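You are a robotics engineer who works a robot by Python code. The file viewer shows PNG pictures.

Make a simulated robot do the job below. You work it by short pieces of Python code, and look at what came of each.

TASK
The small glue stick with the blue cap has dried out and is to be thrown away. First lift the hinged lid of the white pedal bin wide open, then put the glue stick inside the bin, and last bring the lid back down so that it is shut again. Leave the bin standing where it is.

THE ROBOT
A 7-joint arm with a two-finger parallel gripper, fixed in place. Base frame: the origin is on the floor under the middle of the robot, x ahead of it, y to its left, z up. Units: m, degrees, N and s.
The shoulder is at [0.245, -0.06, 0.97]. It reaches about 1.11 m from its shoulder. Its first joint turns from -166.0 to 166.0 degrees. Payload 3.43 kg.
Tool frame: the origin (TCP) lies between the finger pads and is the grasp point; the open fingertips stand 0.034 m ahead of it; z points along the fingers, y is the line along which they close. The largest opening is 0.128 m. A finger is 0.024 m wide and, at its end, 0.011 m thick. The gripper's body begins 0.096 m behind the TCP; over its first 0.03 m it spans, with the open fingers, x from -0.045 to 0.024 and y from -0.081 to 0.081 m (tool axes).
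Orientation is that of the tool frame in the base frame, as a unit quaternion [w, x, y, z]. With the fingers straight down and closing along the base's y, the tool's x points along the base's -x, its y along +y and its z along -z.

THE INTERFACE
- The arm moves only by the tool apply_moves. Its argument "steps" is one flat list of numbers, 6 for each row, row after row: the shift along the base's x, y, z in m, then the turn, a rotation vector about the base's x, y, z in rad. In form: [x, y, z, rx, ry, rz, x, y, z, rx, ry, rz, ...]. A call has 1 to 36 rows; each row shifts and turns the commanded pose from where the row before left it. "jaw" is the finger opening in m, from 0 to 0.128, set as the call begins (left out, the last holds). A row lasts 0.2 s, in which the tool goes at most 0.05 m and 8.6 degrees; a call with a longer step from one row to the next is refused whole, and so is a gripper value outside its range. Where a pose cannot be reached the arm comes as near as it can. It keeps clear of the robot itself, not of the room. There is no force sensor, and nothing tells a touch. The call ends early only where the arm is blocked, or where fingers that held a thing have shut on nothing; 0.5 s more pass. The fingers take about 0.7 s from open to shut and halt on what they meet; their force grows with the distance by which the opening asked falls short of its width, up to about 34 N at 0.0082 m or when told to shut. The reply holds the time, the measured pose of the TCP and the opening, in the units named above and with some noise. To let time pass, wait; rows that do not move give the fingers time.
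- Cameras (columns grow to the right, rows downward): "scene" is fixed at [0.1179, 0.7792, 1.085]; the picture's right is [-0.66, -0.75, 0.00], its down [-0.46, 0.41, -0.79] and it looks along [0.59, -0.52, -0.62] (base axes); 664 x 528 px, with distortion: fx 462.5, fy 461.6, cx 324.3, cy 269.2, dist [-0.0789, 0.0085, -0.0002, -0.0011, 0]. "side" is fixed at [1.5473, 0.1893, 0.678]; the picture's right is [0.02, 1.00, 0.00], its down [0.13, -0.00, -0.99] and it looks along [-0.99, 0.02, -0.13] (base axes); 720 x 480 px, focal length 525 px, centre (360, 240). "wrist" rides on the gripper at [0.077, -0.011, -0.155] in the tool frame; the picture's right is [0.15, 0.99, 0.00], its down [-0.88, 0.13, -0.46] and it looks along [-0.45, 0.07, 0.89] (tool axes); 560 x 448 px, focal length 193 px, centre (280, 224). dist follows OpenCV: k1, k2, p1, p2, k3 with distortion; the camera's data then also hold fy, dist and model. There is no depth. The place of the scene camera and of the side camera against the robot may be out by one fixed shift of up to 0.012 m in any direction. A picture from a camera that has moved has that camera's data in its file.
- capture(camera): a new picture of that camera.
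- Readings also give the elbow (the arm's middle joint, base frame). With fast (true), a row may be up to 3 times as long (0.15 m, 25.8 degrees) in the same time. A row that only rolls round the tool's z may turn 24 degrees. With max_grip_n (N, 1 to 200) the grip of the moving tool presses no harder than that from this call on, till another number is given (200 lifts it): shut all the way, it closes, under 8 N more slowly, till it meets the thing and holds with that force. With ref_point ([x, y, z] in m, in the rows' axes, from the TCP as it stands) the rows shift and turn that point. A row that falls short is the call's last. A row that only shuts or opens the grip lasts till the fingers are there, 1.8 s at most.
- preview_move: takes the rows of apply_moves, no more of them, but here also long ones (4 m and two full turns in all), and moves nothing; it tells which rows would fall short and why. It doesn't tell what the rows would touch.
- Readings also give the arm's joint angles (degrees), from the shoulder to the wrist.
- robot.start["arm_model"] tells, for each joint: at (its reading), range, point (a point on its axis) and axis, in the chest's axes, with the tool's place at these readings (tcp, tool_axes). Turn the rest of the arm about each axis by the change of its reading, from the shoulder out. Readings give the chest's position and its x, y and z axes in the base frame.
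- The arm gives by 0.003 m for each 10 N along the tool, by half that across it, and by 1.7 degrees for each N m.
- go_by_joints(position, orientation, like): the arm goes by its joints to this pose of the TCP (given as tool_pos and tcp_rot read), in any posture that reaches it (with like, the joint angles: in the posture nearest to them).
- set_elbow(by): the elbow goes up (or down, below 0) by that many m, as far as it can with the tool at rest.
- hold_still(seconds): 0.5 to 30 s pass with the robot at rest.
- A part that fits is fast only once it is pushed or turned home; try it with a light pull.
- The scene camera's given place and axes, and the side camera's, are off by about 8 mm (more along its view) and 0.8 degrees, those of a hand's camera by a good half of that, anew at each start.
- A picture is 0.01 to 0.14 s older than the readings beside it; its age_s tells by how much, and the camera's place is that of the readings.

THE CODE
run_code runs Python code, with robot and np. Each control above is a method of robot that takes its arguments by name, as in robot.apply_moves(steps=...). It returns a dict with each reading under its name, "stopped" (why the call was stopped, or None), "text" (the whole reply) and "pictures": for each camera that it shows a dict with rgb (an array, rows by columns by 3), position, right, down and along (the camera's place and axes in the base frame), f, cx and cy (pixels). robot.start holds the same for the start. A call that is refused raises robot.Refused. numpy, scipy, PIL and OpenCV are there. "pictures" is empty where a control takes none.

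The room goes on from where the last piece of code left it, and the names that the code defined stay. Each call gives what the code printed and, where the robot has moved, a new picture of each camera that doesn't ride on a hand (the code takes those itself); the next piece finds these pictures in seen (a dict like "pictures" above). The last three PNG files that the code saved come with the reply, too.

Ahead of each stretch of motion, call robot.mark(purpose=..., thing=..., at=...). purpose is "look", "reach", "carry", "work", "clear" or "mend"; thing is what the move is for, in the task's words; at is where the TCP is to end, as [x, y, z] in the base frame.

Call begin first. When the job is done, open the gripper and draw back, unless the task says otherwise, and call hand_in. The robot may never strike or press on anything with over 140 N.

Request:
begin()

```text
The code runs in /workdir/runs/start0.
time: 0.0
tool_pos: [0.7744, 0.2053, 0.7479]
tcp_rot: [0.0, 0.0, 1.0, -0.001]
finger_gap: 0.1281
joint angles: [-21.8, 37.1, 8.5, 106.6, 6.7, 35.8, 24.6]
elbow: [0.5279, 0.0608, 1.3093]
chest position: [0.2583, 0.0005, 0.9667]
chest axes: [[0.9999, -0.0005, -0.0138], [0.0005, 1.0, 0.0], [0.0138, 0.0, 0.9999]]
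at 0 s; pictures: scene, side
```

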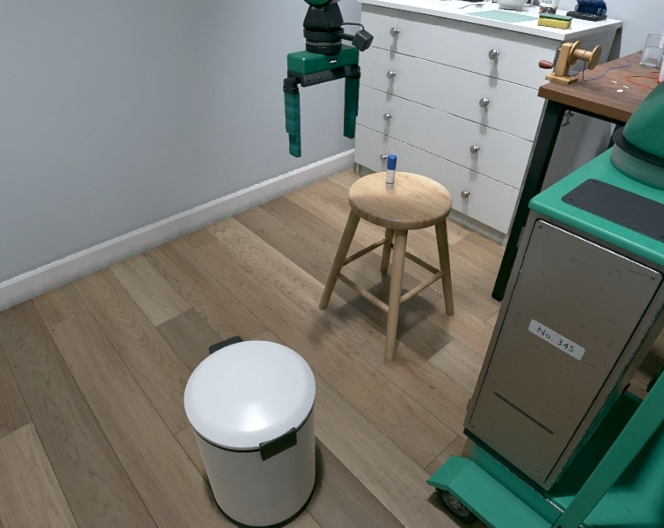

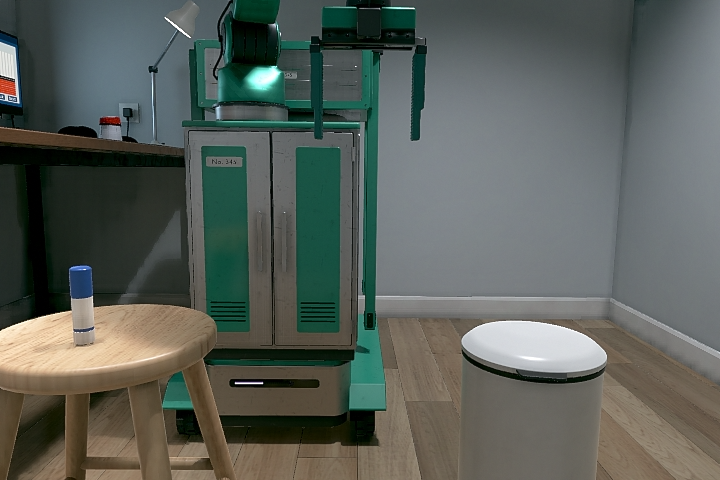

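```python
from PIL import Image
import cv2
print(robot.start.keys())
print(robot.start['arm_model'])
P={}
for c in ['scene','side','wrist']:
    r=robot.capture(camera=c); p=r['pictures'][c]; P[c]=p
    print(c,{k:v for k,v in p.items() if k!='rgb'})
def crop(p,box,s,name):
    im=Image.fromarray(p['rgb']).crop(box); im=im.resize((im.width*s,im.height*s),Image.BICUBIC); im.save(name)
crop(P['scene'],(170,320,340,528),5,'a.png')
crop(P['side'],(440,300,630,480),5,'b.png')
crop(P['wrist'],(0,0,560,448),2,'c.png')
```

```text
dict_keys(['stopped', 'text', 'time', 'tool_pos', 'tcp_rot', 'finger_gap', 'joint angles', 'elbow', 'chest position', 'chest axes', 'pictures', 'arm_model'])
{'at': [-21.81, 37.1, 8.47, 106.58, 6.73, 35.78, 24.58], 'range': [[-164.0, 164.0], [-84.0, 118.0], [-147.0, 147.0], [2.0, 147.0], [-84.0, 84.0], [-115.0, 115.0], [-172.0, 172.0]], 'point': [[-0.0113, -0.06, -0.1465], [-0.0134, -0.06, 0.0035], [0.0617, -0.0294, 0.1136], [0.2652, 0.0599, 0.3462], [0.4543, 0.1845, 0.1192], [0.502, 0.2055, 0.0505], [0.5039, 0.2055, -0.0195]], 'axis': [[0.0138, 0.0, -0.9999], [-0.3715, 0.9284, -0.0051], [0.549, 0.2241, 0.8052], [-0.4777, 0.8747, 0.0823], [-0.7219, -0.3374, -0.6042], [-0.4157, 0.9094, -0.0112], [0.0267, -0.0001, -0.9996]], 'slides': [False, False, False, False, False, False, False], 'tcp': [0.5088, 0.2055, -0.2004], 'tool_axes': [[-0.9996, 0.0001, -0.0267], [0.0001, 1.0, -0.0001], [0.0267, -0.0001, -0.9996]]}
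scene {'position': array([0.1179, 0.7792, 1.085 ]), 'right': array([-0.6623, -0.7493,  0.    ]), 'down': array([-0.4624,  0.4088, -0.7868]), 'along': array([ 0.5895, -0.5211, -0.6172]), 'f': 462.5, 'cx': 324.3, 'cy': 269.2, 'fy': 461.6, 'dist': array([-0.0789,  0.0085, -0.0002, -0.0011,  0.    ]), 'model': 'radial', 'age_s': 0.133}
side {'position': array([1.5473, 0.1893, 0.678 ]), 'right': array([0.0156, 0.9999, 0.    ]), 'down': array([ 0.1269, -0.002 , -0.9919]), 'along': array([-0.9918,  0.0155, -0.1269]), 'f': 525.2, 'cx': 360.0, 'cy': 240.0, 'age_s': 0.111}
wrist {'position': array([0.6962, 0.1929, 0.9036]), 'right': array([-1.440e-01,  9.896e-01, -8.000e-04]), 'down': array([0.8815, 0.1286, 0.4543]), 'along': array([ 0.4496,  0.0648, -0.8909]), 'f': 193.3, 'cx': 280.0, 'cy': 224.0, 'age_s': 0.112}
at 0 s; pictures: a.png, b.png, c.png
```

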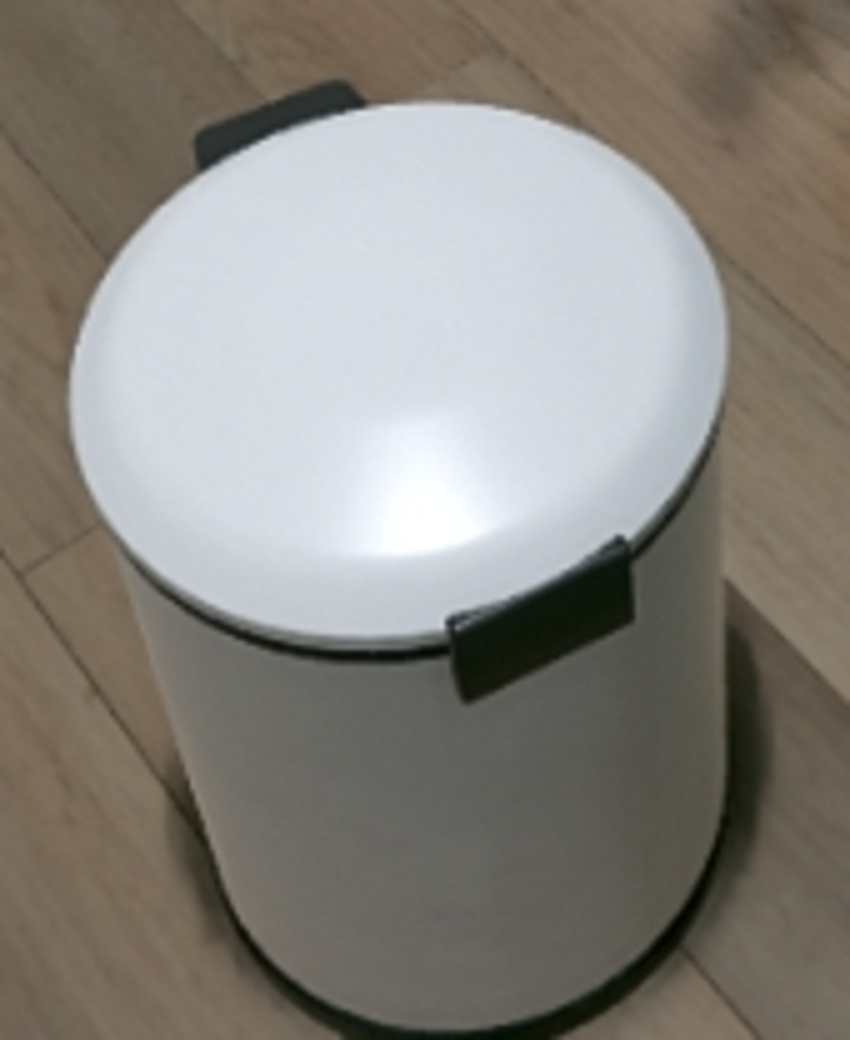

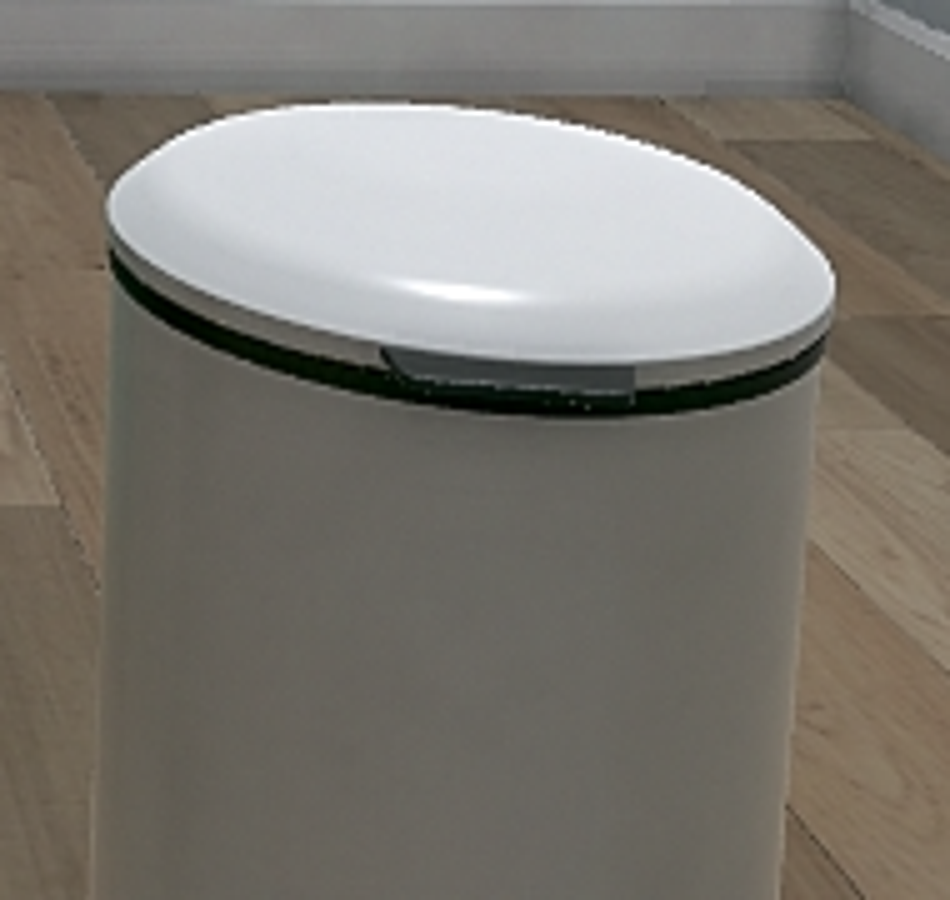

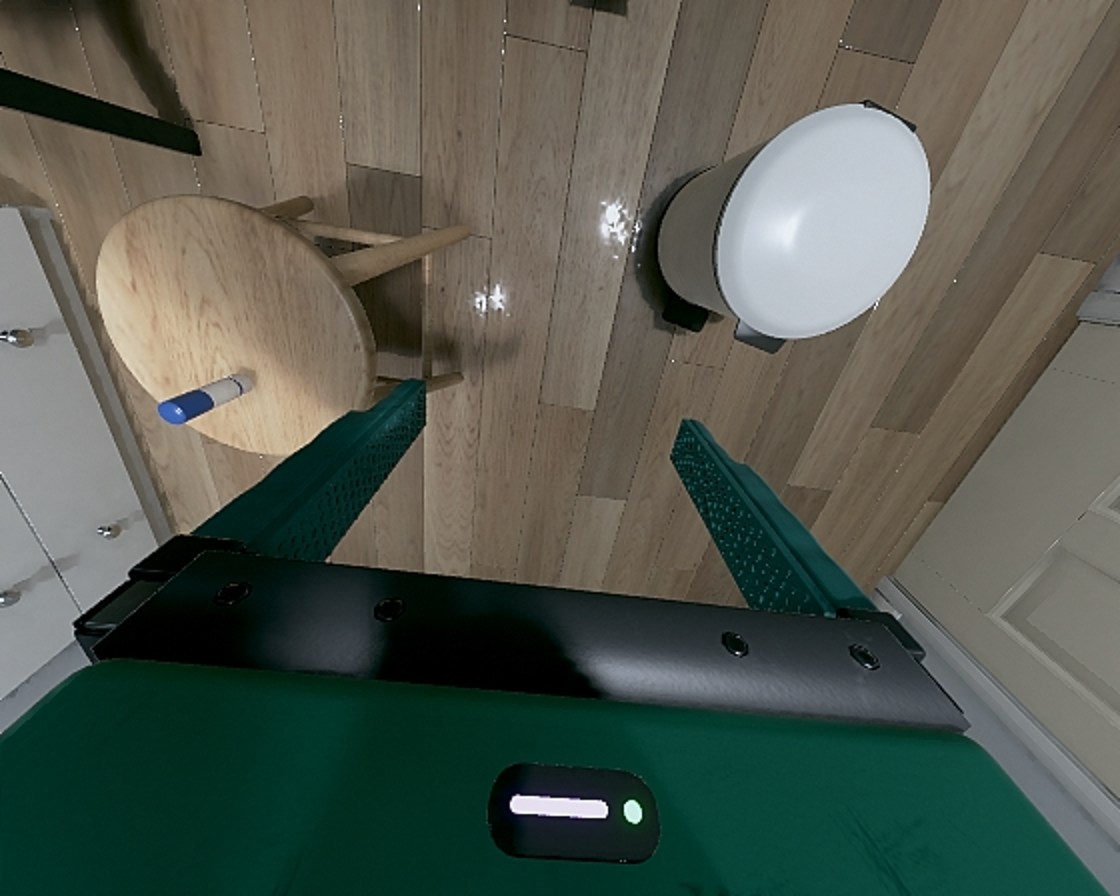

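```python
def ray(p,u,v):
    fx=p['f']; fy=p.get('fy',fx)
    if 'dist' in p:
        K=np.array([[fx,0,p['cx']],[0,fy,p['cy']],[0,0,1.]])
        x,y=cv2.undistortPoints(np.array([[[u,v]]],float),K,np.array(p['dist']))[0,0]
    else: x,y=(u-p['cx'])/fx,(v-p['cy'])/fy
    d=x*np.array(p['right'])+y*np.array(p['down'])+np.array(p['along'])
    return np.array(p['position']),d/np.linalg.norm(d)
def proj(p,X):
    X=np.atleast_2d(X)-np.array(p['position'])
    c=np.stack([X@p['right'],X@p['down'],X@p['along']],1)
    fx=p['f']; fy=p.get('fy',fx)
    K=np.array([[fx,0,p['cx']],[0,fy,p['cy']],[0,0,1.]])
    return cv2.projectPoints(c,np.zeros(3),np.zeros(3),K,np.array(p.get('dist',np.zeros(5)),float))[0][:,0]
def tri(obs):
    A=np.zeros((3,3));b=np.zeros(3);rs=[]
    for p,u,v in obs:
        o,d=ray(p,u,v);M=np.eye(3)-np.outer(d,d);A+=M;b+=M@o;rs.append((o,M))
    X=np.linalg.solve(A,b)
    return X.round(4),[round(float(np.linalg.norm(M@(X-o))),4) for o,M in rs]
def onz(p,u,v,z):
    o,d=ray(p,u,v);return (o+d*(z-o[2])/d[2]).round(4)
def avg(cam,n=6):
    ps=[robot.capture(camera=cam)['pictures'][cam] for _ in range(n)]
    p=dict(ps[-1]);p['rgb']=np.mean([q['rgb'].astype(float) for q in ps],0).round().astype(np.uint8);return p
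def tile(items,name):
    ims=[]
    for p,box,s,*g in items:
        a=p['rgb']
        if g: a=(255*(a/255.)**g[0]).astype(np.uint8)
        im=Image.fromarray(a).crop(box); ims.append(im.resize((im.width*s,im.height*s),Image.BICUBIC))
    W=sum(i.width for i in ims);H=max(i.height for i in ims)
    o=Image.new('RGB',(W,H));x=0
    for i in ims:o.paste(i,(x,0));x+=i.width
    o.save(name)
P={c:avg(c) for c in ['scene','side','wrist']}
tile([(P['scene'],(200,325,260,365),10,.7),(P['scene'],(250,420,310,470),10,.6)],'a.png')
tile([(P['side'],(505,355,585,395),10,.7),(P['wrist'],(360,150,400,185),12,.7)],'b.png')
tile([(P['scene'],(375,145,410,195),10),(P['side'],(60,255,110,355),7),(P['wrist'],(70,175,140,220),8)],'c.png')
```

```text
at 0 s; pictures: a.png, b.png, c.png
```

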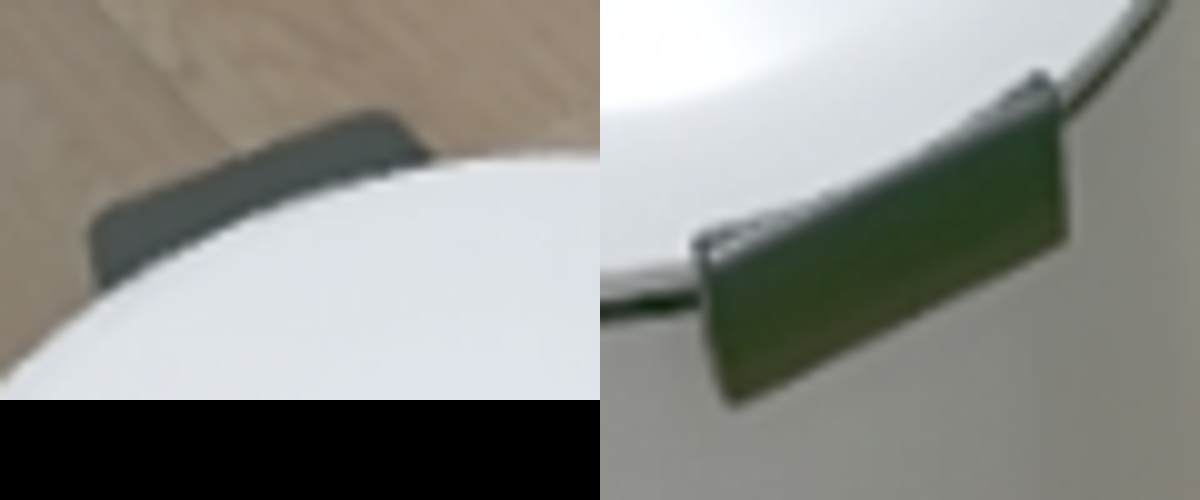

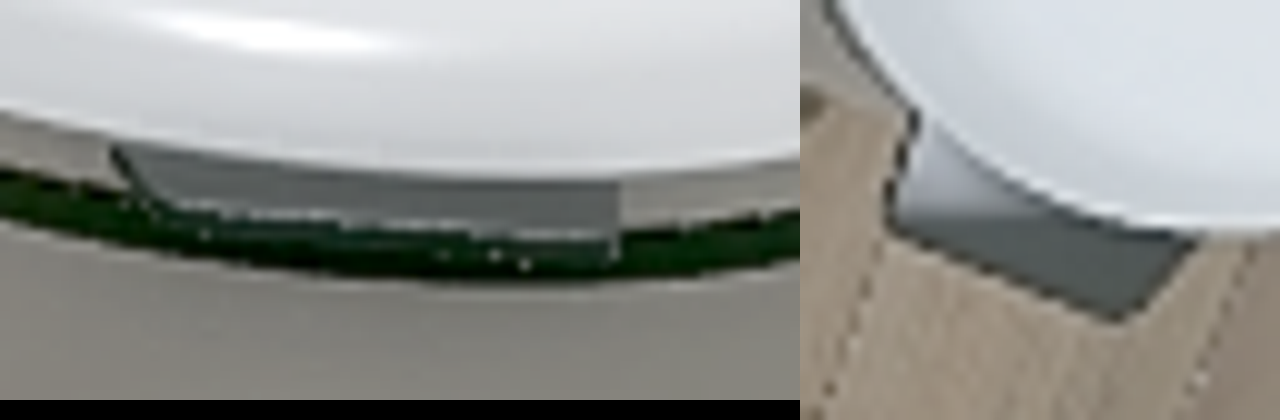

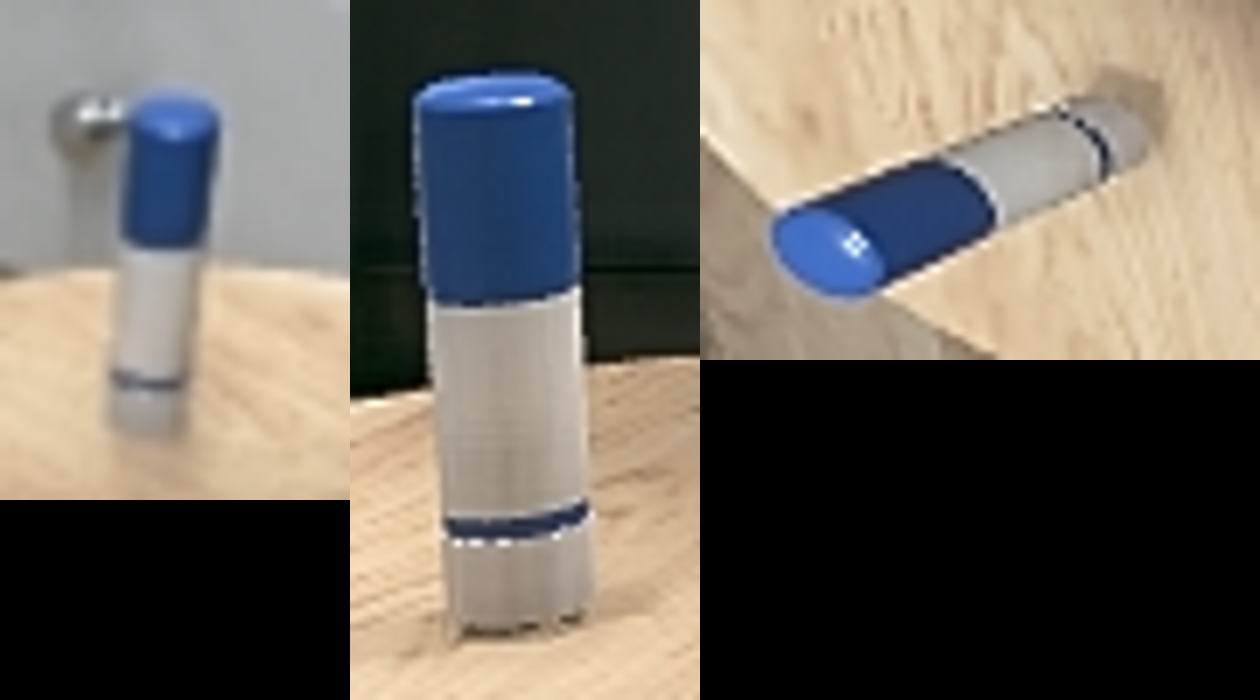

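```python
S,D,W=P['scene'],P['side'],P['wrist']
pts={'tab+y':[(S,209,346.5),(D,566.8,378.7),(W,387,176.8)],
'tab-y':[(S,238.5,335.3),(D,521.5,375.7),(W,367.2,168.5)],
'gtop':[(S,392.6,156.3),(D,80.5,268),(W,86.2,206.5)],
'gbot':[(S,389.7,186.5),(D,84.3,343),(W,121.5,191.5)],
'h+y':[(S,260.5,446.5),(W,457.5,63.5)],
'h-y':[(S,296,429.5),(W,434,50)]}
for k,o in pts.items():
    print(k,tri(o))
    if len(o)==3: print('   ',tri(o[:2]),tri(o[1:]),tri([o[0],o[2]]))
tp=np.array(robot.start['tool_pos'])
tips=np.array([tp+[0,s*0.0695,-0.034] for s in (1,-1)])
for p in (S,D,W): print(proj(p,tips))
tile([(S,(275,110,370,170),7),(D,(300,110,430,150),5)],'a.png')
tile([(W,(410,35,480,85),10,.7),(W,(320,130,400,185),8,.6)],'b.png')
tile([(S,(265,0,385,170),5,.6),(D,(290,0,440,150),5,.6)],'c.png')
```

```text
tab+y (array([0.7785, 0.5178, 0.3577]), [0.005, 0.0063, 0.0076])
    (array([0.7717, 0.5233, 0.3611]), [0.001, 0.001]) (array([0.781 , 0.5131, 0.3625]), [0.0056, 0.0056]) (array([0.7838, 0.5179, 0.3458]), [0.002, 0.002])
tab-y (array([0.7644, 0.4528, 0.3581]), [0.0049, 0.0053, 0.0065])
    (array([0.7584, 0.4576, 0.3608]), [0.0016, 0.0016]) (array([0.7667, 0.4489, 0.3628]), [0.0045, 0.0045]) (array([0.7691, 0.4524, 0.3473]), [0.0016, 0.0016])
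gtop (array([ 0.8861, -0.1539,  0.5545]), [0.0074, 0.0039, 0.0039])
    (array([ 0.8849, -0.1526,  0.5532]), [0.0056, 0.0056]) (array([ 0.8865, -0.1546,  0.5586]), [0.0003, 0.0003]) (array([ 0.8993, -0.1725,  0.5378]), [0.0031, 0.0031])
gbot (array([ 0.8873, -0.1559,  0.458 ]), [0.0061, 0.0024, 0.0043])
    (array([ 0.8863, -0.154 ,  0.4568]), [0.004, 0.004]) (array([ 0.8875, -0.1568,  0.4613]), [0.0014, 0.0014]) (array([ 0.8973, -0.1697,  0.4437]), [0.003, 0.003])
h+y (array([0.5163, 0.573 , 0.3493]), [0.0018, 0.0018])
h-y (array([0.5019, 0.5065, 0.3514]), [0.0006, 0.0006])
[[294.49533645 155.37308614]
 [347.097659   136.8411524 ]]
[[410.52540601 147.89861443]
 [314.77025597 147.82973844]]
[[344.54038818 217.80328593]
 [214.80064034 200.28812903]]
at 0 s; pictures: a.png, b.png, c.png
```

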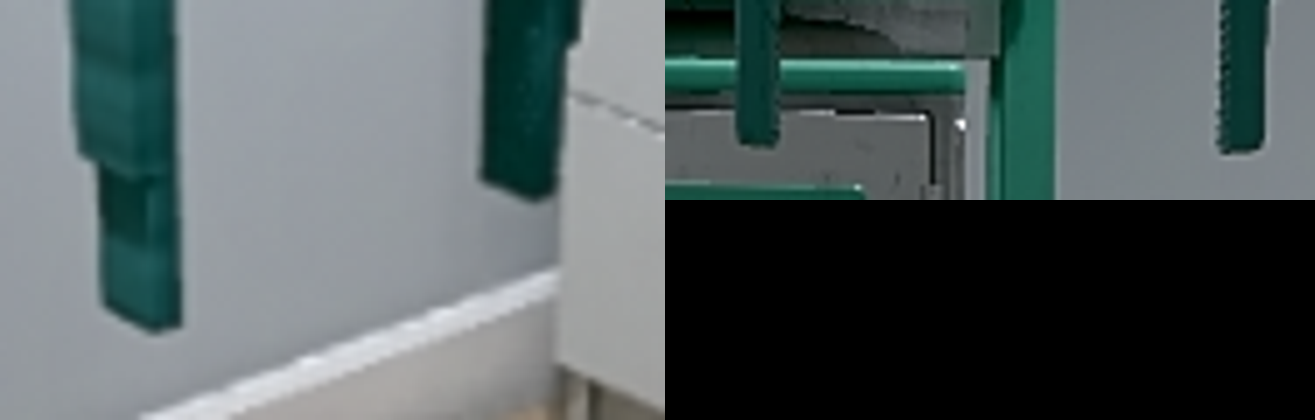

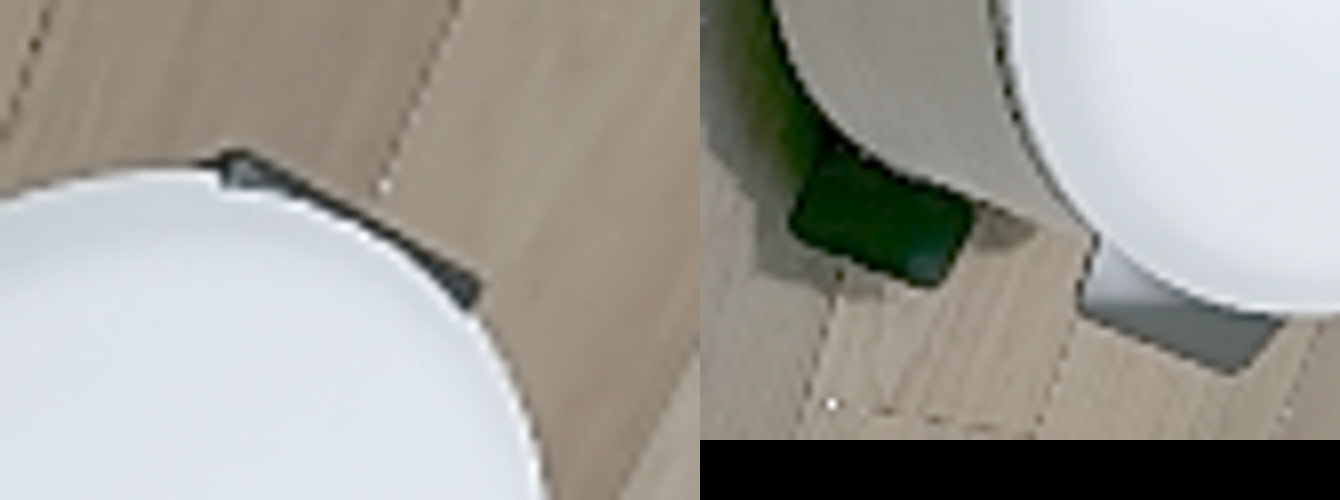

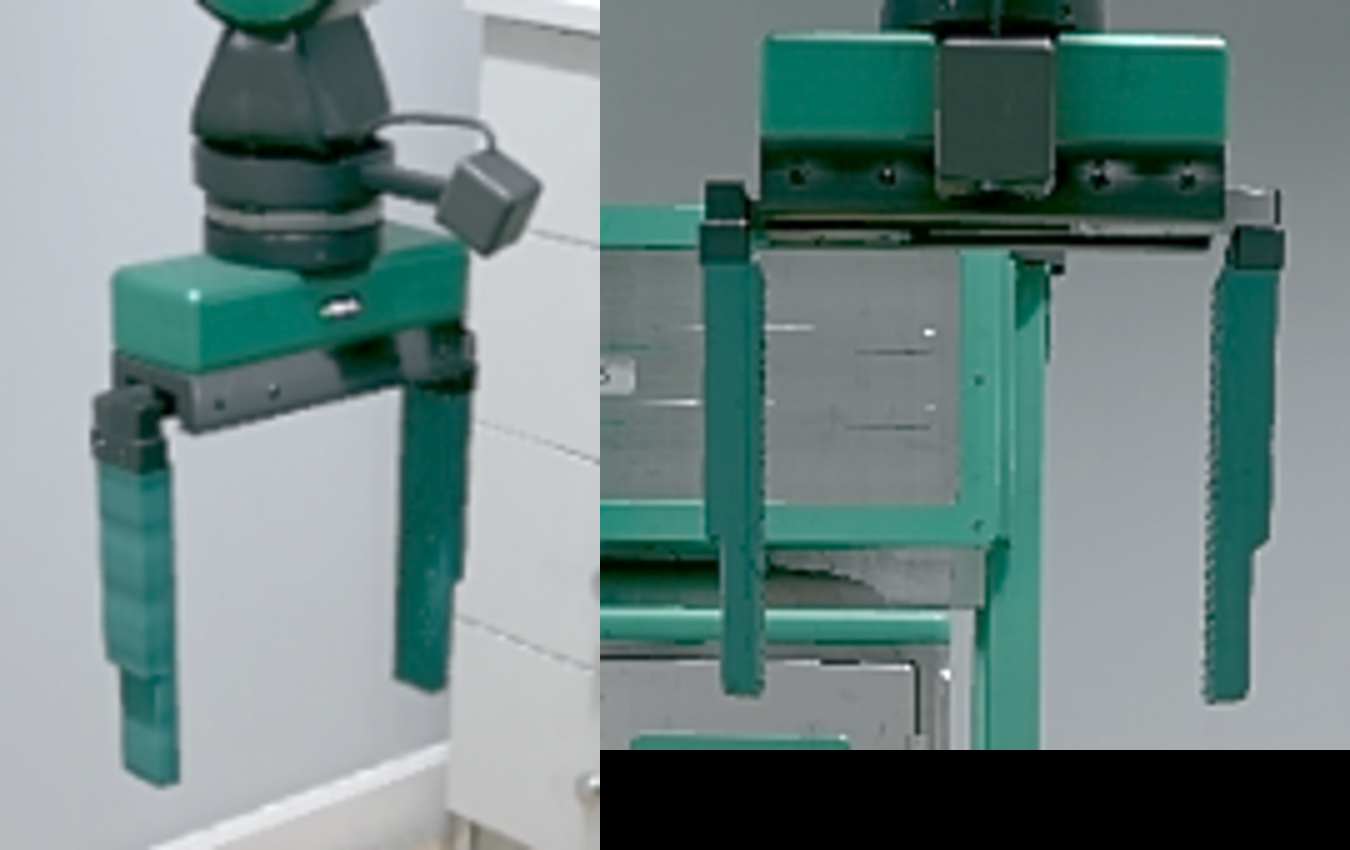

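```python
tile([(W,(185,180,225,225),14,.6),(W,(325,200,365,245),14,.6)],'a.png')
tile([(S,(300,10,530,380),4,.8)],'b.png')
tile([(W,(0,0,280,320),4,.8)],'c.png')
```

```text
at 0 s; pictures: a.png, b.png, c.png
```

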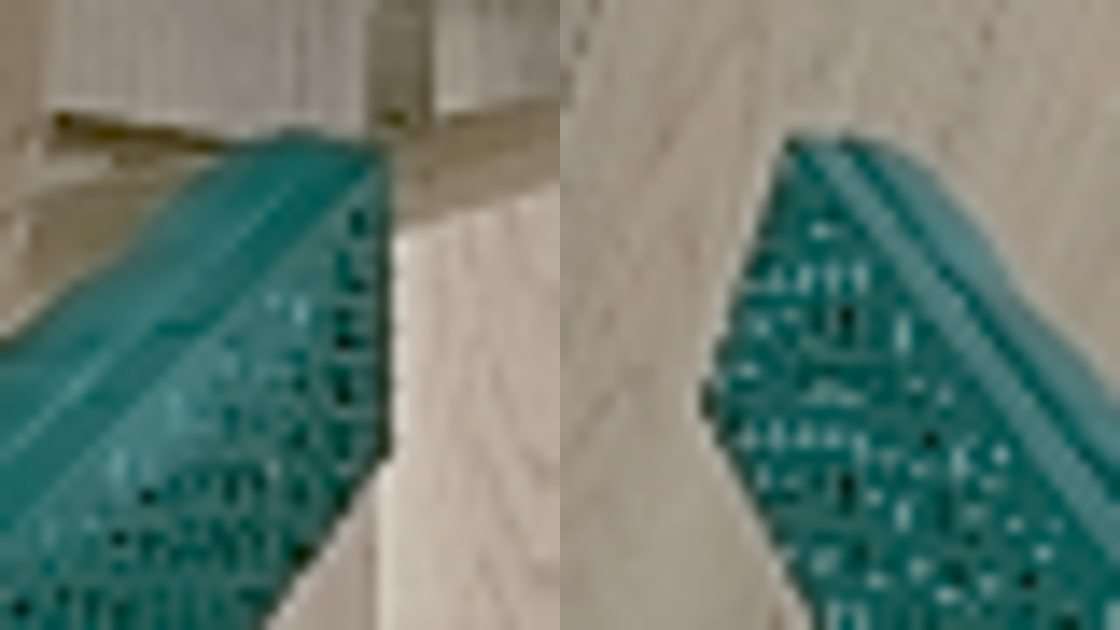

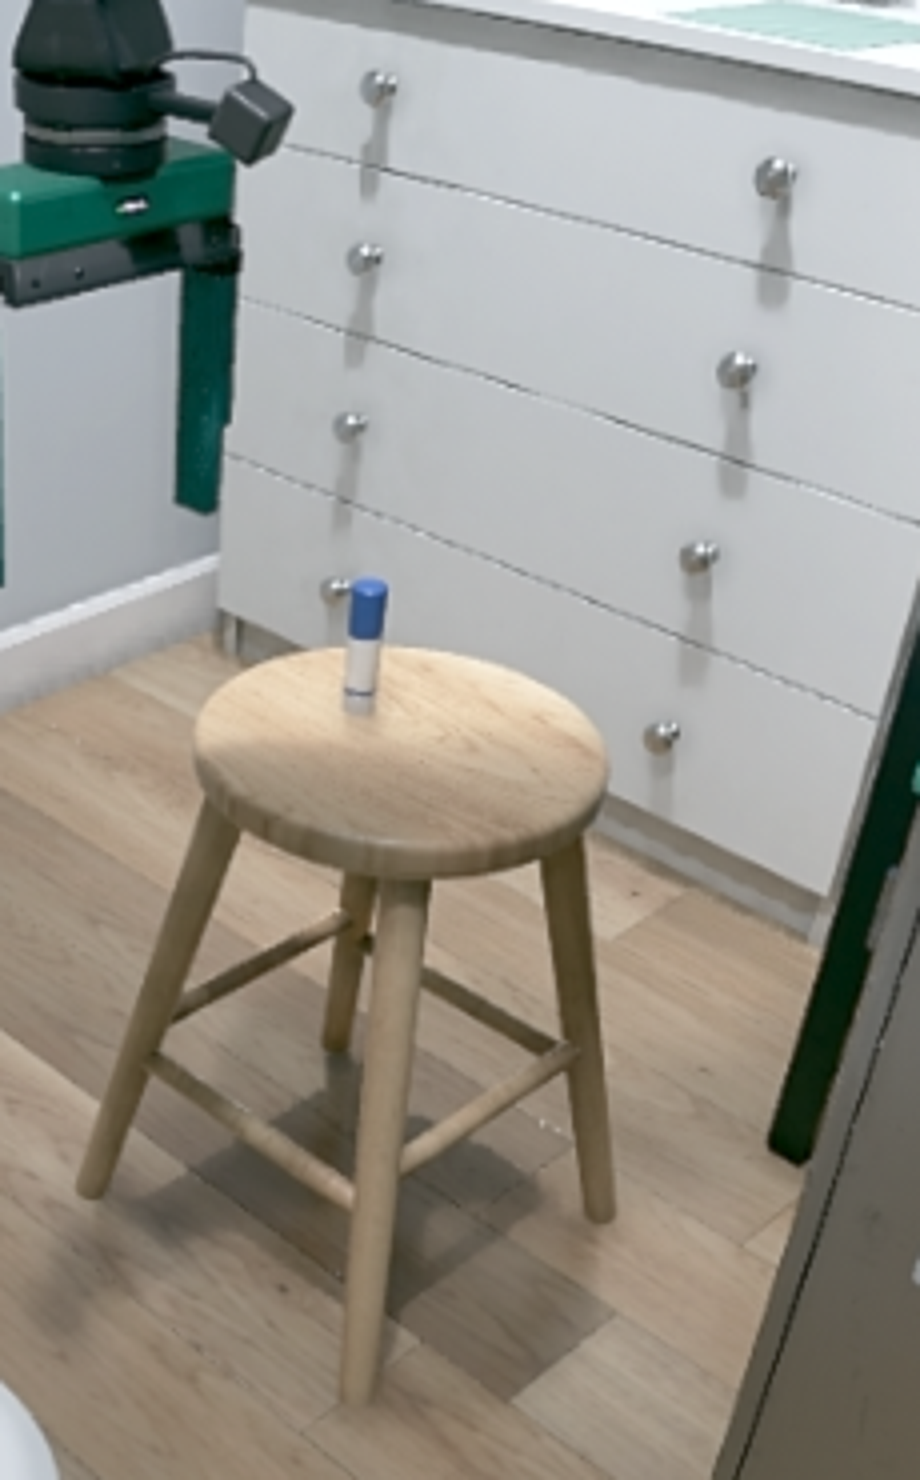

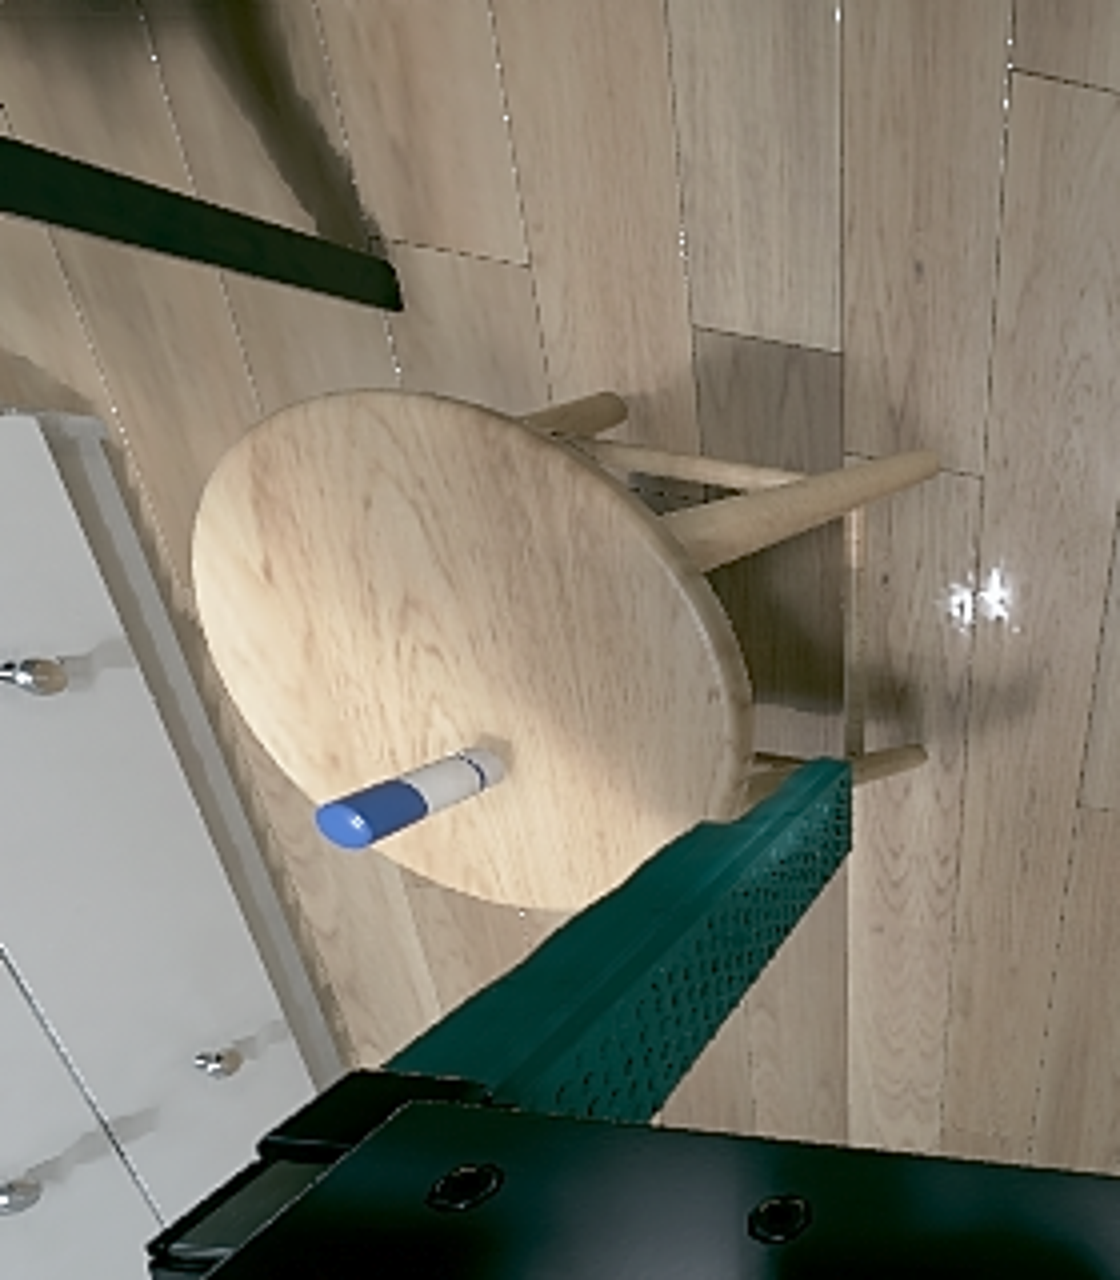

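```python
from scipy.optimize import least_squares
from scipy.spatial.transform import Rotation as Rot
def Rq(q): return Rot.from_quat([q[1],q[2],q[3],q[0]])
for c in P: P[c]['name']=c
def corr(p,c):
    R=np.stack([p['right'],p['down'],p['along']],1)
    R2=R@Rot.from_rotvec(c[3:]).as_matrix()
    q=dict(p);q['position']=np.array(p['position'])+R@c[:3];q['right'],q['down'],q['along']=R2.T
    return q
R0=Rq(robot.start['tcp_rot'])
def tpt(v,pos=tp,R=R0): return np.array(pos)+R.apply(v)
known=[(S,295.2,154.5,tpt([0,.0695,.034])),(S,349.2,136.3,tpt([0,-.0695,.034])),
(D,415,140.5,tpt([0,.0695,.034])),(D,318.5,139.2,tpt([0,-.0695,.034])),
(W,213,190.5,tpt([.012,-.064,.034])),(W,213,212.5,tpt([-.012,-.064,.034])),(W,341.3,209.7,tpt([.012,.064,.034])),(W,335,229,tpt([-.012,.064,.034]))]
pts['h+y']=[(S,260.3,445.5),(W,457.6,64.7)]
pts['h-y']=[(S,295.2,428.3),(W,432.7,51.3)]
pts.update({'k1':[(S,464.5,194.2),(W,10.8,169.2)],'k2':[(S,383.3,157.5),(W,55.2,265.7)],'k3':[(S,386.8,116.7),(W,4.5,298.7)],
'fA':[(S,454.3,339),(W,173.5,81.3)],'fB':[(S,427.7,361),(W,210.5,88.2)],
'f1':[(S,322.3,307),(W,228,188.8)],'f2':[(S,389.7,358.5),(W,232,115.3)],'f3':[(S,450,313.5),(W,153,101.5)]})
names=['scene','side','wrist']
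def BA():
    ks=list(pts)
    x0=np.concatenate([np.zeros(18)]+[tri(pts[k])[0] for k in ks])
    def res(x):
        C={n:x[6*i:6*i+6] for i,n in enumerate(names)};X={k:x[18+3*i:21+3*i] for i,k in enumerate(ks)}
        r=[]
        for n in names:
            s=np.array([.003,.003,.004,.006,.006,.006]) if n=='wrist' else np.array([.007,.007,.01,.01,.01,.01])
            r+=list(C[n]/s)
        for p,u,v,Y in known: r+=list((proj(corr(p,C[p['name']]),Y)[0]-[u,v])/.7)
        for k in ks:
            for p,u,v in pts[k]: r+=list((proj(corr(p,C[p['name']]),X[k])[0]-[u,v])/.7)
            if k[0]=='f': r.append(X[k][2]/.002)
        r+=list((X['gtop']-X['gbot'])[:2]/.0005)
        r.append((X['tab+y']-X['tab-y'])[2]/.0005);r.append((X['h+y']-X['h-y'])[2]/.0005)
        return np.array(r)
    s=least_squares(res,x0);x=s.x
    sd=np.sqrt(np.diag(np.linalg.inv(s.jac.T@s.jac)))
    C={n:x[6*i:6*i+6] for i,n in enumerate(names)};X={k:x[18+3*i:21+3*i] for i,k in enumerate(ks)}
    print('cost',s.cost,len(s.fun),np.abs(s.fun).max())
    for n in names: print(n,C[n].round(4))
    for i,k in enumerate(ks): print(k,X[k].round(4),sd[18+3*i:21+3*i].round(4))
    return C,X
C,X=BA()
```

```text
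cost 14.709848386167398 107 1.868117810390397
scene [-0.0042 -0.0035  0.0178  0.      0.0042 -0.009 ]
side [-0.0041  0.0077  0.0046 -0.0044 -0.0009 -0.0077]
wrist [ 0.0029 -0.003   0.0075 -0.0039  0.0068 -0.0057]
tab+y [0.7791 0.5143 0.3556] [0.0023 0.002  0.002 ]
tab-y [0.7658 0.4495 0.3556] [0.0022 0.0018 0.002 ]
gtop [ 0.8938 -0.1541  0.5459] [0.0019 0.002  0.0018]
gbot [ 0.8939 -0.1543  0.45  ] [0.0019 0.0021 0.0021]
h+y [0.521  0.5662 0.3574] [0.0026 0.0022 0.0026]
h-y [0.5083 0.5001 0.3574] [0.0025 0.0021 0.0026]
k1 [ 0.9877 -0.7472  0.1775] [0.0074 0.015  0.0102]
k2 [ 1.4393 -0.7541  0.1764] [0.0248 0.0303 0.0206]
k3 [ 1.429  -0.7381  0.3753] [0.0346 0.0426 0.0221]
fA [ 6.139e-01 -2.202e-01 -2.000e-04] [0.0038 0.004  0.0019]
fB [ 6.135e-01 -8.310e-02 -5.000e-04] [0.0036 0.0036 0.0019]
f1 [ 1.0039e+00 -1.9000e-03 -4.0000e-04] [0.0044 0.0037 0.0019]
f2 [ 6.941e-01 -2.000e-04  7.000e-04] [0.0036 0.0034 0.0019]
f3 [ 6.938e-01 -3.059e-01  2.000e-04] [0.0039 0.0044 0.0019]
at 0 s; pictures: none, as the robot has not moved
```

```python
from PIL import ImageDraw
from scipy.ndimage import map_coordinates
Sc,Dc,Wc=[corr(P[n],C[n]) for n in names]
def edge_pts(p,c,angs,r0,r1,z):
    g=p['rgb'][...,2].astype(float);out=[]
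    for a in angs:
        rs=np.linspace(r0,r1,81)
        Y=np.array([[c[0]+r*np.cos(a),c[1]+r*np.sin(a),z] for r in rs]);uv=proj(p,Y)
        v=map_coordinates(g,[uv[:,1]-.5,uv[:,0]-.5],order=3);i=np.argmin(np.gradient(v));out.append(Y[i])
    return np.array(out)
def fitc(E):
    s=least_squares(lambda x:np.hypot(E[:,0]-x[0],E[:,1]-x[1])-x[2],[.63,.51,.12],loss='soft_l1',f_scale=.001);return s.x.round(4),np.std(s.fun).round(4)
for z in (.356,.36):
  for p in (Sc,Wc): print(z,fitc(edge_pts(p,(.635,.51),np.radians(np.arange(0,360,6)),.105,.135,z)))
def overlay(p,box,s,curves,g=.8):
    im=Image.fromarray((255*(p['rgb']/255.)**g).astype(np.uint8)).crop(box);im=im.resize((im.width*s,im.height*s),Image.BICUBIC);d=ImageDraw.Draw(im)
    for Y in curves:
        uv=(proj(p,np.array(Y,float))-box[:2])*s
        if len(uv)==1: d.ellipse([uv[0,0]-3,uv[0,1]-3,uv[0,0]+3,uv[0,1]+3],outline='red')
        else: d.line([tuple(a) for a in uv],fill='red',width=1)
    return im
def circ(c,r,z): return [[c[0]+r*np.cos(a),c[1]+r*np.sin(a),z] for a in np.linspace(0,2*np.pi,90)]
c,_=fitc(edge_pts(Wc,(.635,.51),np.radians(np.arange(0,360,6)),.105,.135,.357))
cv=[circ(c,c[2],.357),circ(c,c[2],0),[X['tab+y'],X['tab-y']],[X['h+y'],X['h-y']]]
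overlay(Sc,(170,320,340,528),5,cv).save('a.png');overlay(Dc,(440,300,630,400),6,cv).save('b.png');overlay(Wc,(310,35,480,190),6,cv).save('c.png')
```

```text
0.356 (array([0.6327, 0.5104, 0.1244]), np.float64(0.002))
0.356 (array([0.6336, 0.5097, 0.1242]), np.float64(0.0006))
0.36 (array([0.6299, 0.5119, 0.1237]), np.float64(0.002))
0.36 (array([0.6341, 0.5075, 0.1233]), np.float64(0.001))
at 0 s; pictures: a.png, b.png, c.png
```

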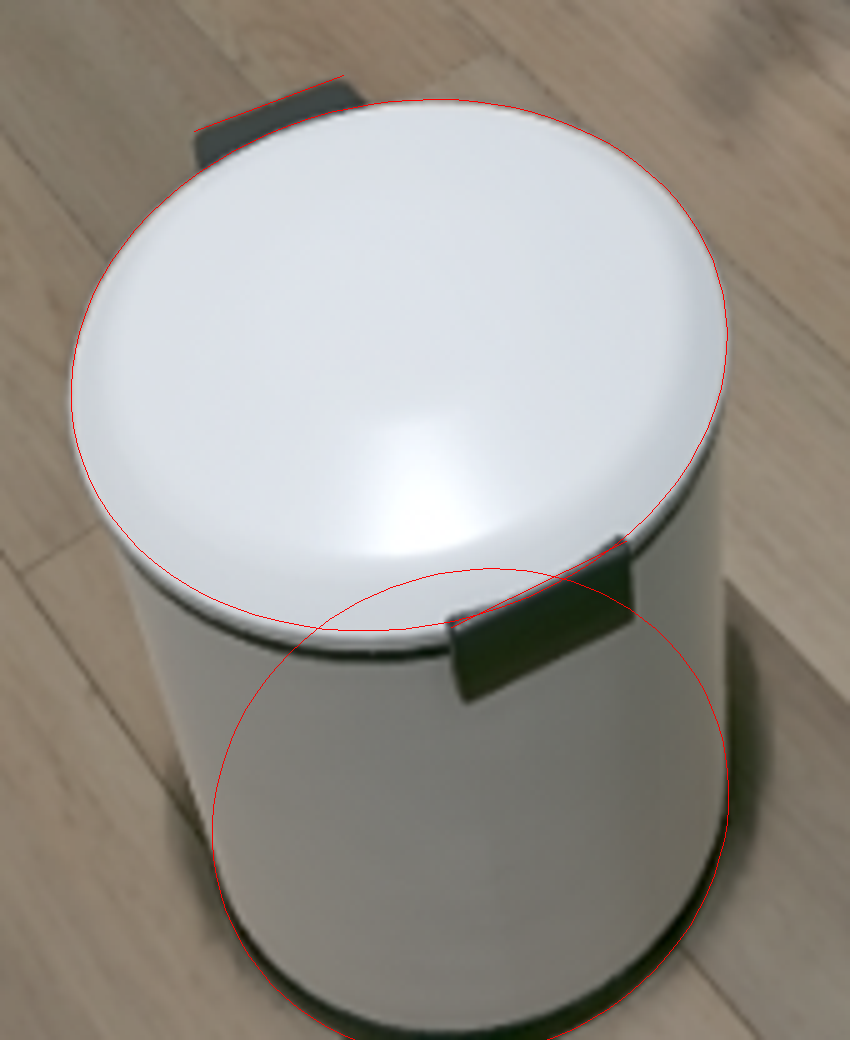

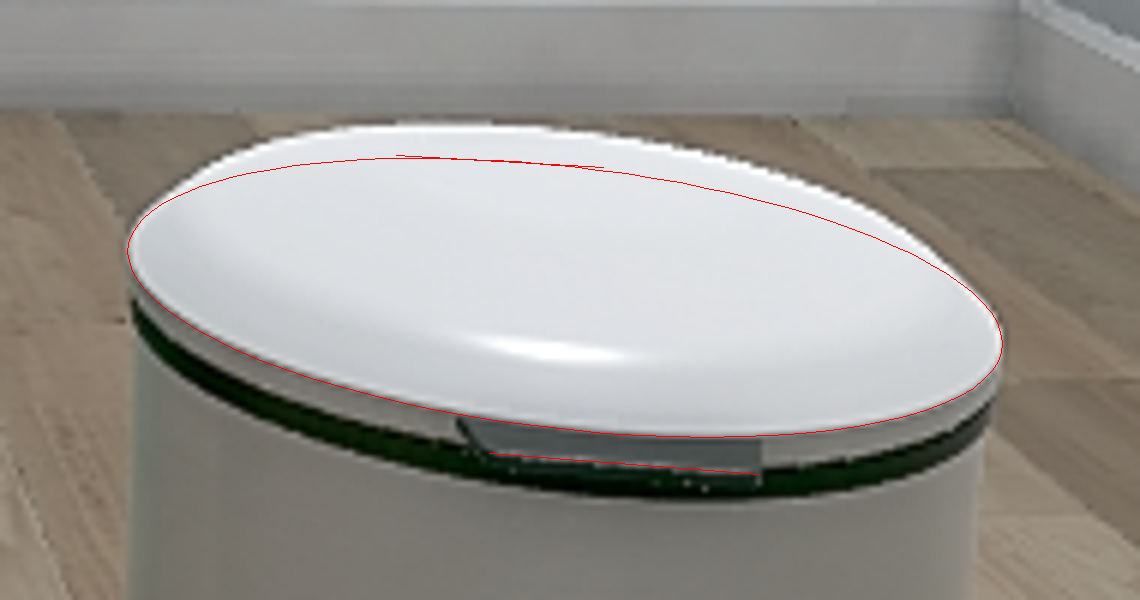

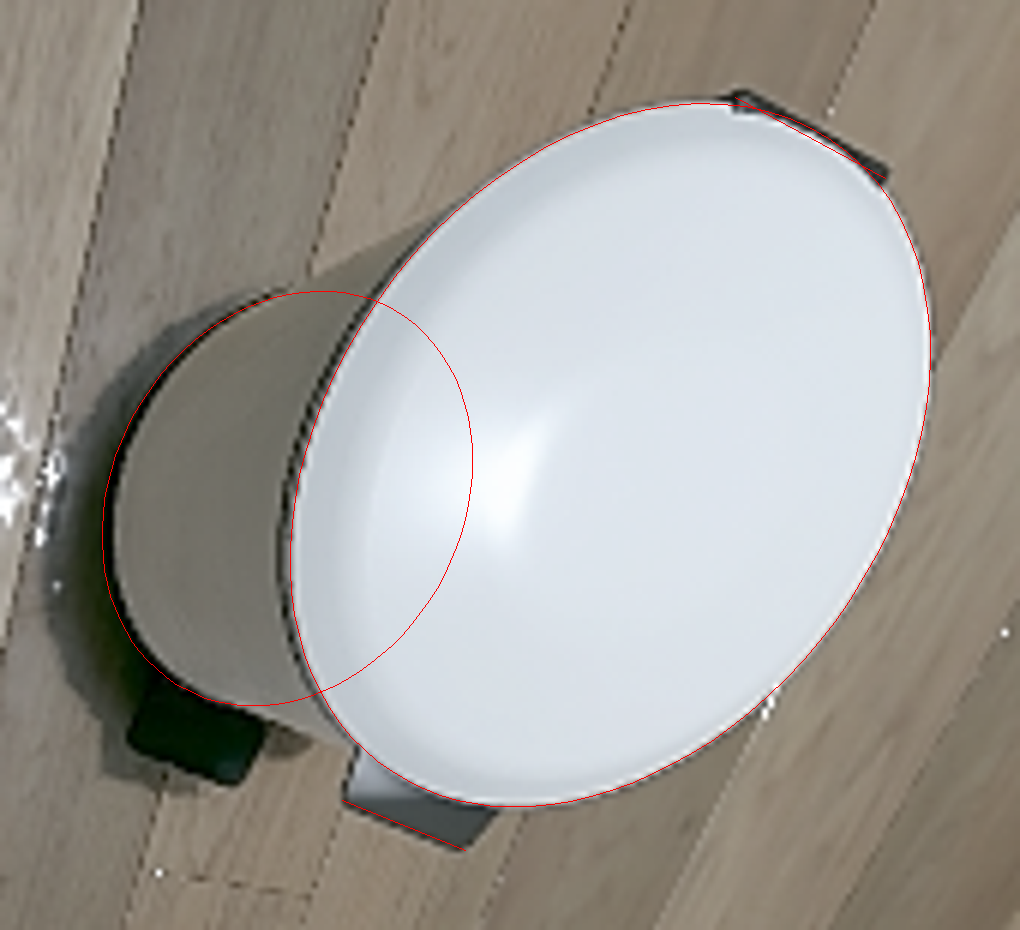

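```python
from scipy.interpolate import CubicSpline, PchipInterpolator
BC=np.array([.6335,.5095,0]);yaw=np.radians(-11.2)
U=np.array([np.cos(yaw),np.sin(yaw),0]);V=np.array([-np.sin(yaw),np.cos(yaw),0]);Z=np.array([0,0,1.])
Rdown=Rq([0,0,1,0]);Rb=Rot.from_rotvec(Z*yaw)*Rdown
cur={'p':np.array(robot.start['tool_pos']),'R':R0}
def rows(poses,p=None,R=None):
    p=cur['p'] if p is None else p;R=cur['R'] if R is None else R;out=[]
    for q,Q in poses:
        out+=list(q-p)+list((Q*R.inv()).as_rotvec());p,R=q,Q
    return [float(a) for a in out]
def go(poses,**k):
    r=robot.apply_moves(steps=rows(poses),**k)
    if r['stopped']: cur['p'],cur['R']=np.array(r['tool_pos']),Rq(r['tcp_rot'])
    else: cur['p'],cur['R']=poses[-1]
    print(r['text']);print('aim',poses[-1][0].round(4));cur['r']=r;return r
def bez(ctrl,Ra,Rz,vmax=.042,rot_end=1.,nmin=3):
    from math import comb
    ctrl=np.array(ctrl,float);n=len(ctrl)-1;t=np.linspace(0,1,400)[:,None]
    Y=sum(comb(n,i)*t**i*(1-t)**(n-i)*ctrl[i] for i in range(n+1))
    s=np.r_[0,np.cumsum(np.linalg.norm(np.diff(Y,axis=0),axis=1))];L=s[-1]
    rv=(Rz*Ra.inv()).as_rotvec();N=nmin
    while True:
        w=np.minimum(1,np.minimum(np.arange(1,N+1)/2.5,np.arange(N,0,-1)/3.));w/=w.sum()
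        if w.max()*L<=vmax and w.max()*np.linalg.norm(rv)/rot_end<=np.radians(8):break
        N+=1
    return [(np.array([np.interp(f*L,s,Y[:,j]) for j in range(3)]),Rot.from_rotvec(rv*min(1,f/rot_end))*Ra) for f in np.cumsum(w)]
H=BC-.126*U+.352*Z
def Rl(th): return Rot.from_rotvec(-V*np.radians(th))
def lidpt(u,z,th,v=0): return H+Rl(th).apply(BC+u*U+v*V+z*Z-H)
def lidpose(th,tilt,up=.137,piv=(0,0,.025)):
    R=Rl(tilt)*Rb;return lidpt(up,.3535,th)-R.apply(piv),R
for k in (0,.5):
    ps=[lidpose(t,k*t) for t in range(0,111,10)]
    print(robot.preview_move(steps=rows(ps))['text'])
ps=[(np.array([.894,-.154,.54]),Rdown),(np.array([.65,.5,.55]),Rb)]+[(np.array([.65,.505,z]),Rb) for z in (.35,.3,.25,.2,.15)]
print(robot.preview_move(steps=rows(ps))['text'])
```

```text
every row is in reach
every row is in reach
would fall short: row 6, 7 (row 6: joint 2 at its end (1 is at the shoulder); short by 0.003 m and 0.0 degrees; no clear posture reaches the last pose from here)
at 0 s; pictures: scene, side
```

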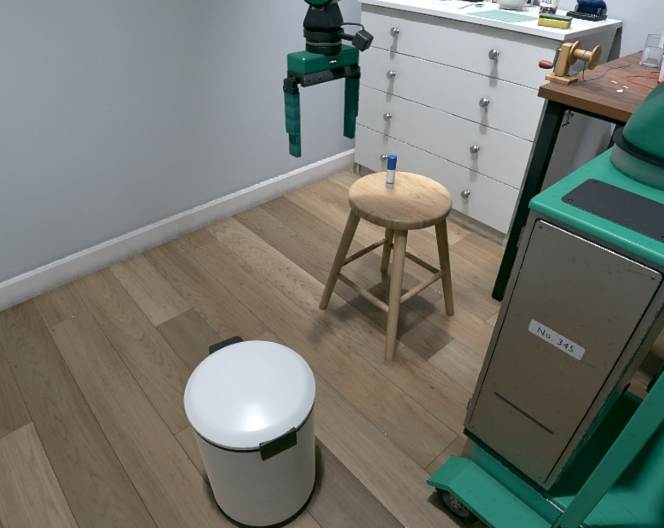

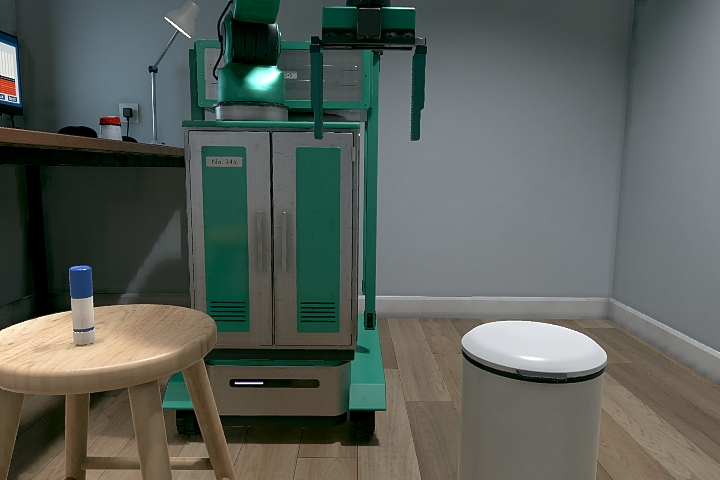

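```python
G,_=lidpose(0,0)
robot.mark(purpose='reach',thing='lid of the white pedal bin',at=G.round(4).tolist())
pre=G+[0,0,.035]
r=go(bez([cur['p'],pre+[0,0,.15],pre],cur['R'],Rb,rot_end=.85),jaw=.09)
def snap():
    Q={n:avg(n,4) for n in names}
    for n in names:Q[n]['name']=n
    return Q,[corr(Q[n],C[n]) for n in names]
def fingers(r):
    R=Rq(r['tcp_rot']);g=r['finger_gap']/2
    return [[tpt(v,r['tool_pos'],R) for v in ([.012,s*g,0],[.012,s*g,.034],[-.012,s*g,.034],[-.012,s*g,0])] for s in (1,-1)]
def lidcv(th): return [[H+Rl(th).apply(np.array(q)-H) for q in circ(BC,.1245,.356)],[lidpt(u,.3556,th,v) for u,v in((.12,-.033),(.142,-.033),(.142,.033),(.12,.033))]]
def view(cs,ctr,half,cv,px=900):
    for p,n in zip(cs,'abc'):
        uv=proj(p,ctr)[0];h=int(half*p['f']/((ctr-p['position'])@p['along']));h=min(h,280)
        box=(int(uv[0])-h,int(uv[1])-h,int(uv[0])+h,int(uv[1])+h);s=max(1,px//(2*h));print(n,box,s)
        overlay(p,box,s,cv).save(n+'.png')
Q1,cs=snap();r1=r
view(cs,lidpt(.13,.36,0),.08,fingers(r)+lidcv(0))
```

```text
time: 3.7
tool_pos: [0.7671, 0.4827, 0.4145]
tcp_rot: [-0.001, 0.097, 0.995, 0.001]
finger_gap: 0.09
joint angles: [-42.7, 86.8, 12.6, 53.4, 16.5, 38.2, 44.1]
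elbow: [0.5759, 0.2567, 0.9536]
joints allow a turn about the tool's z of: [190.0, -300.0]
chest position: [0.2583, 0.0005, 0.9668]
chest axes: [[0.9999, -0.0004, -0.0137], [0.0004, 1.0, 0.0], [0.0137, 0.0, 0.9999]]
aim [0.7679 0.4829 0.4135]
a (187, 304, 263, 380) 11
b (491, 320, 593, 422) 8
c (204, 122, 350, 268) 6
at 4 s; pictures: scene, side, a.png, b.png, c.png
```

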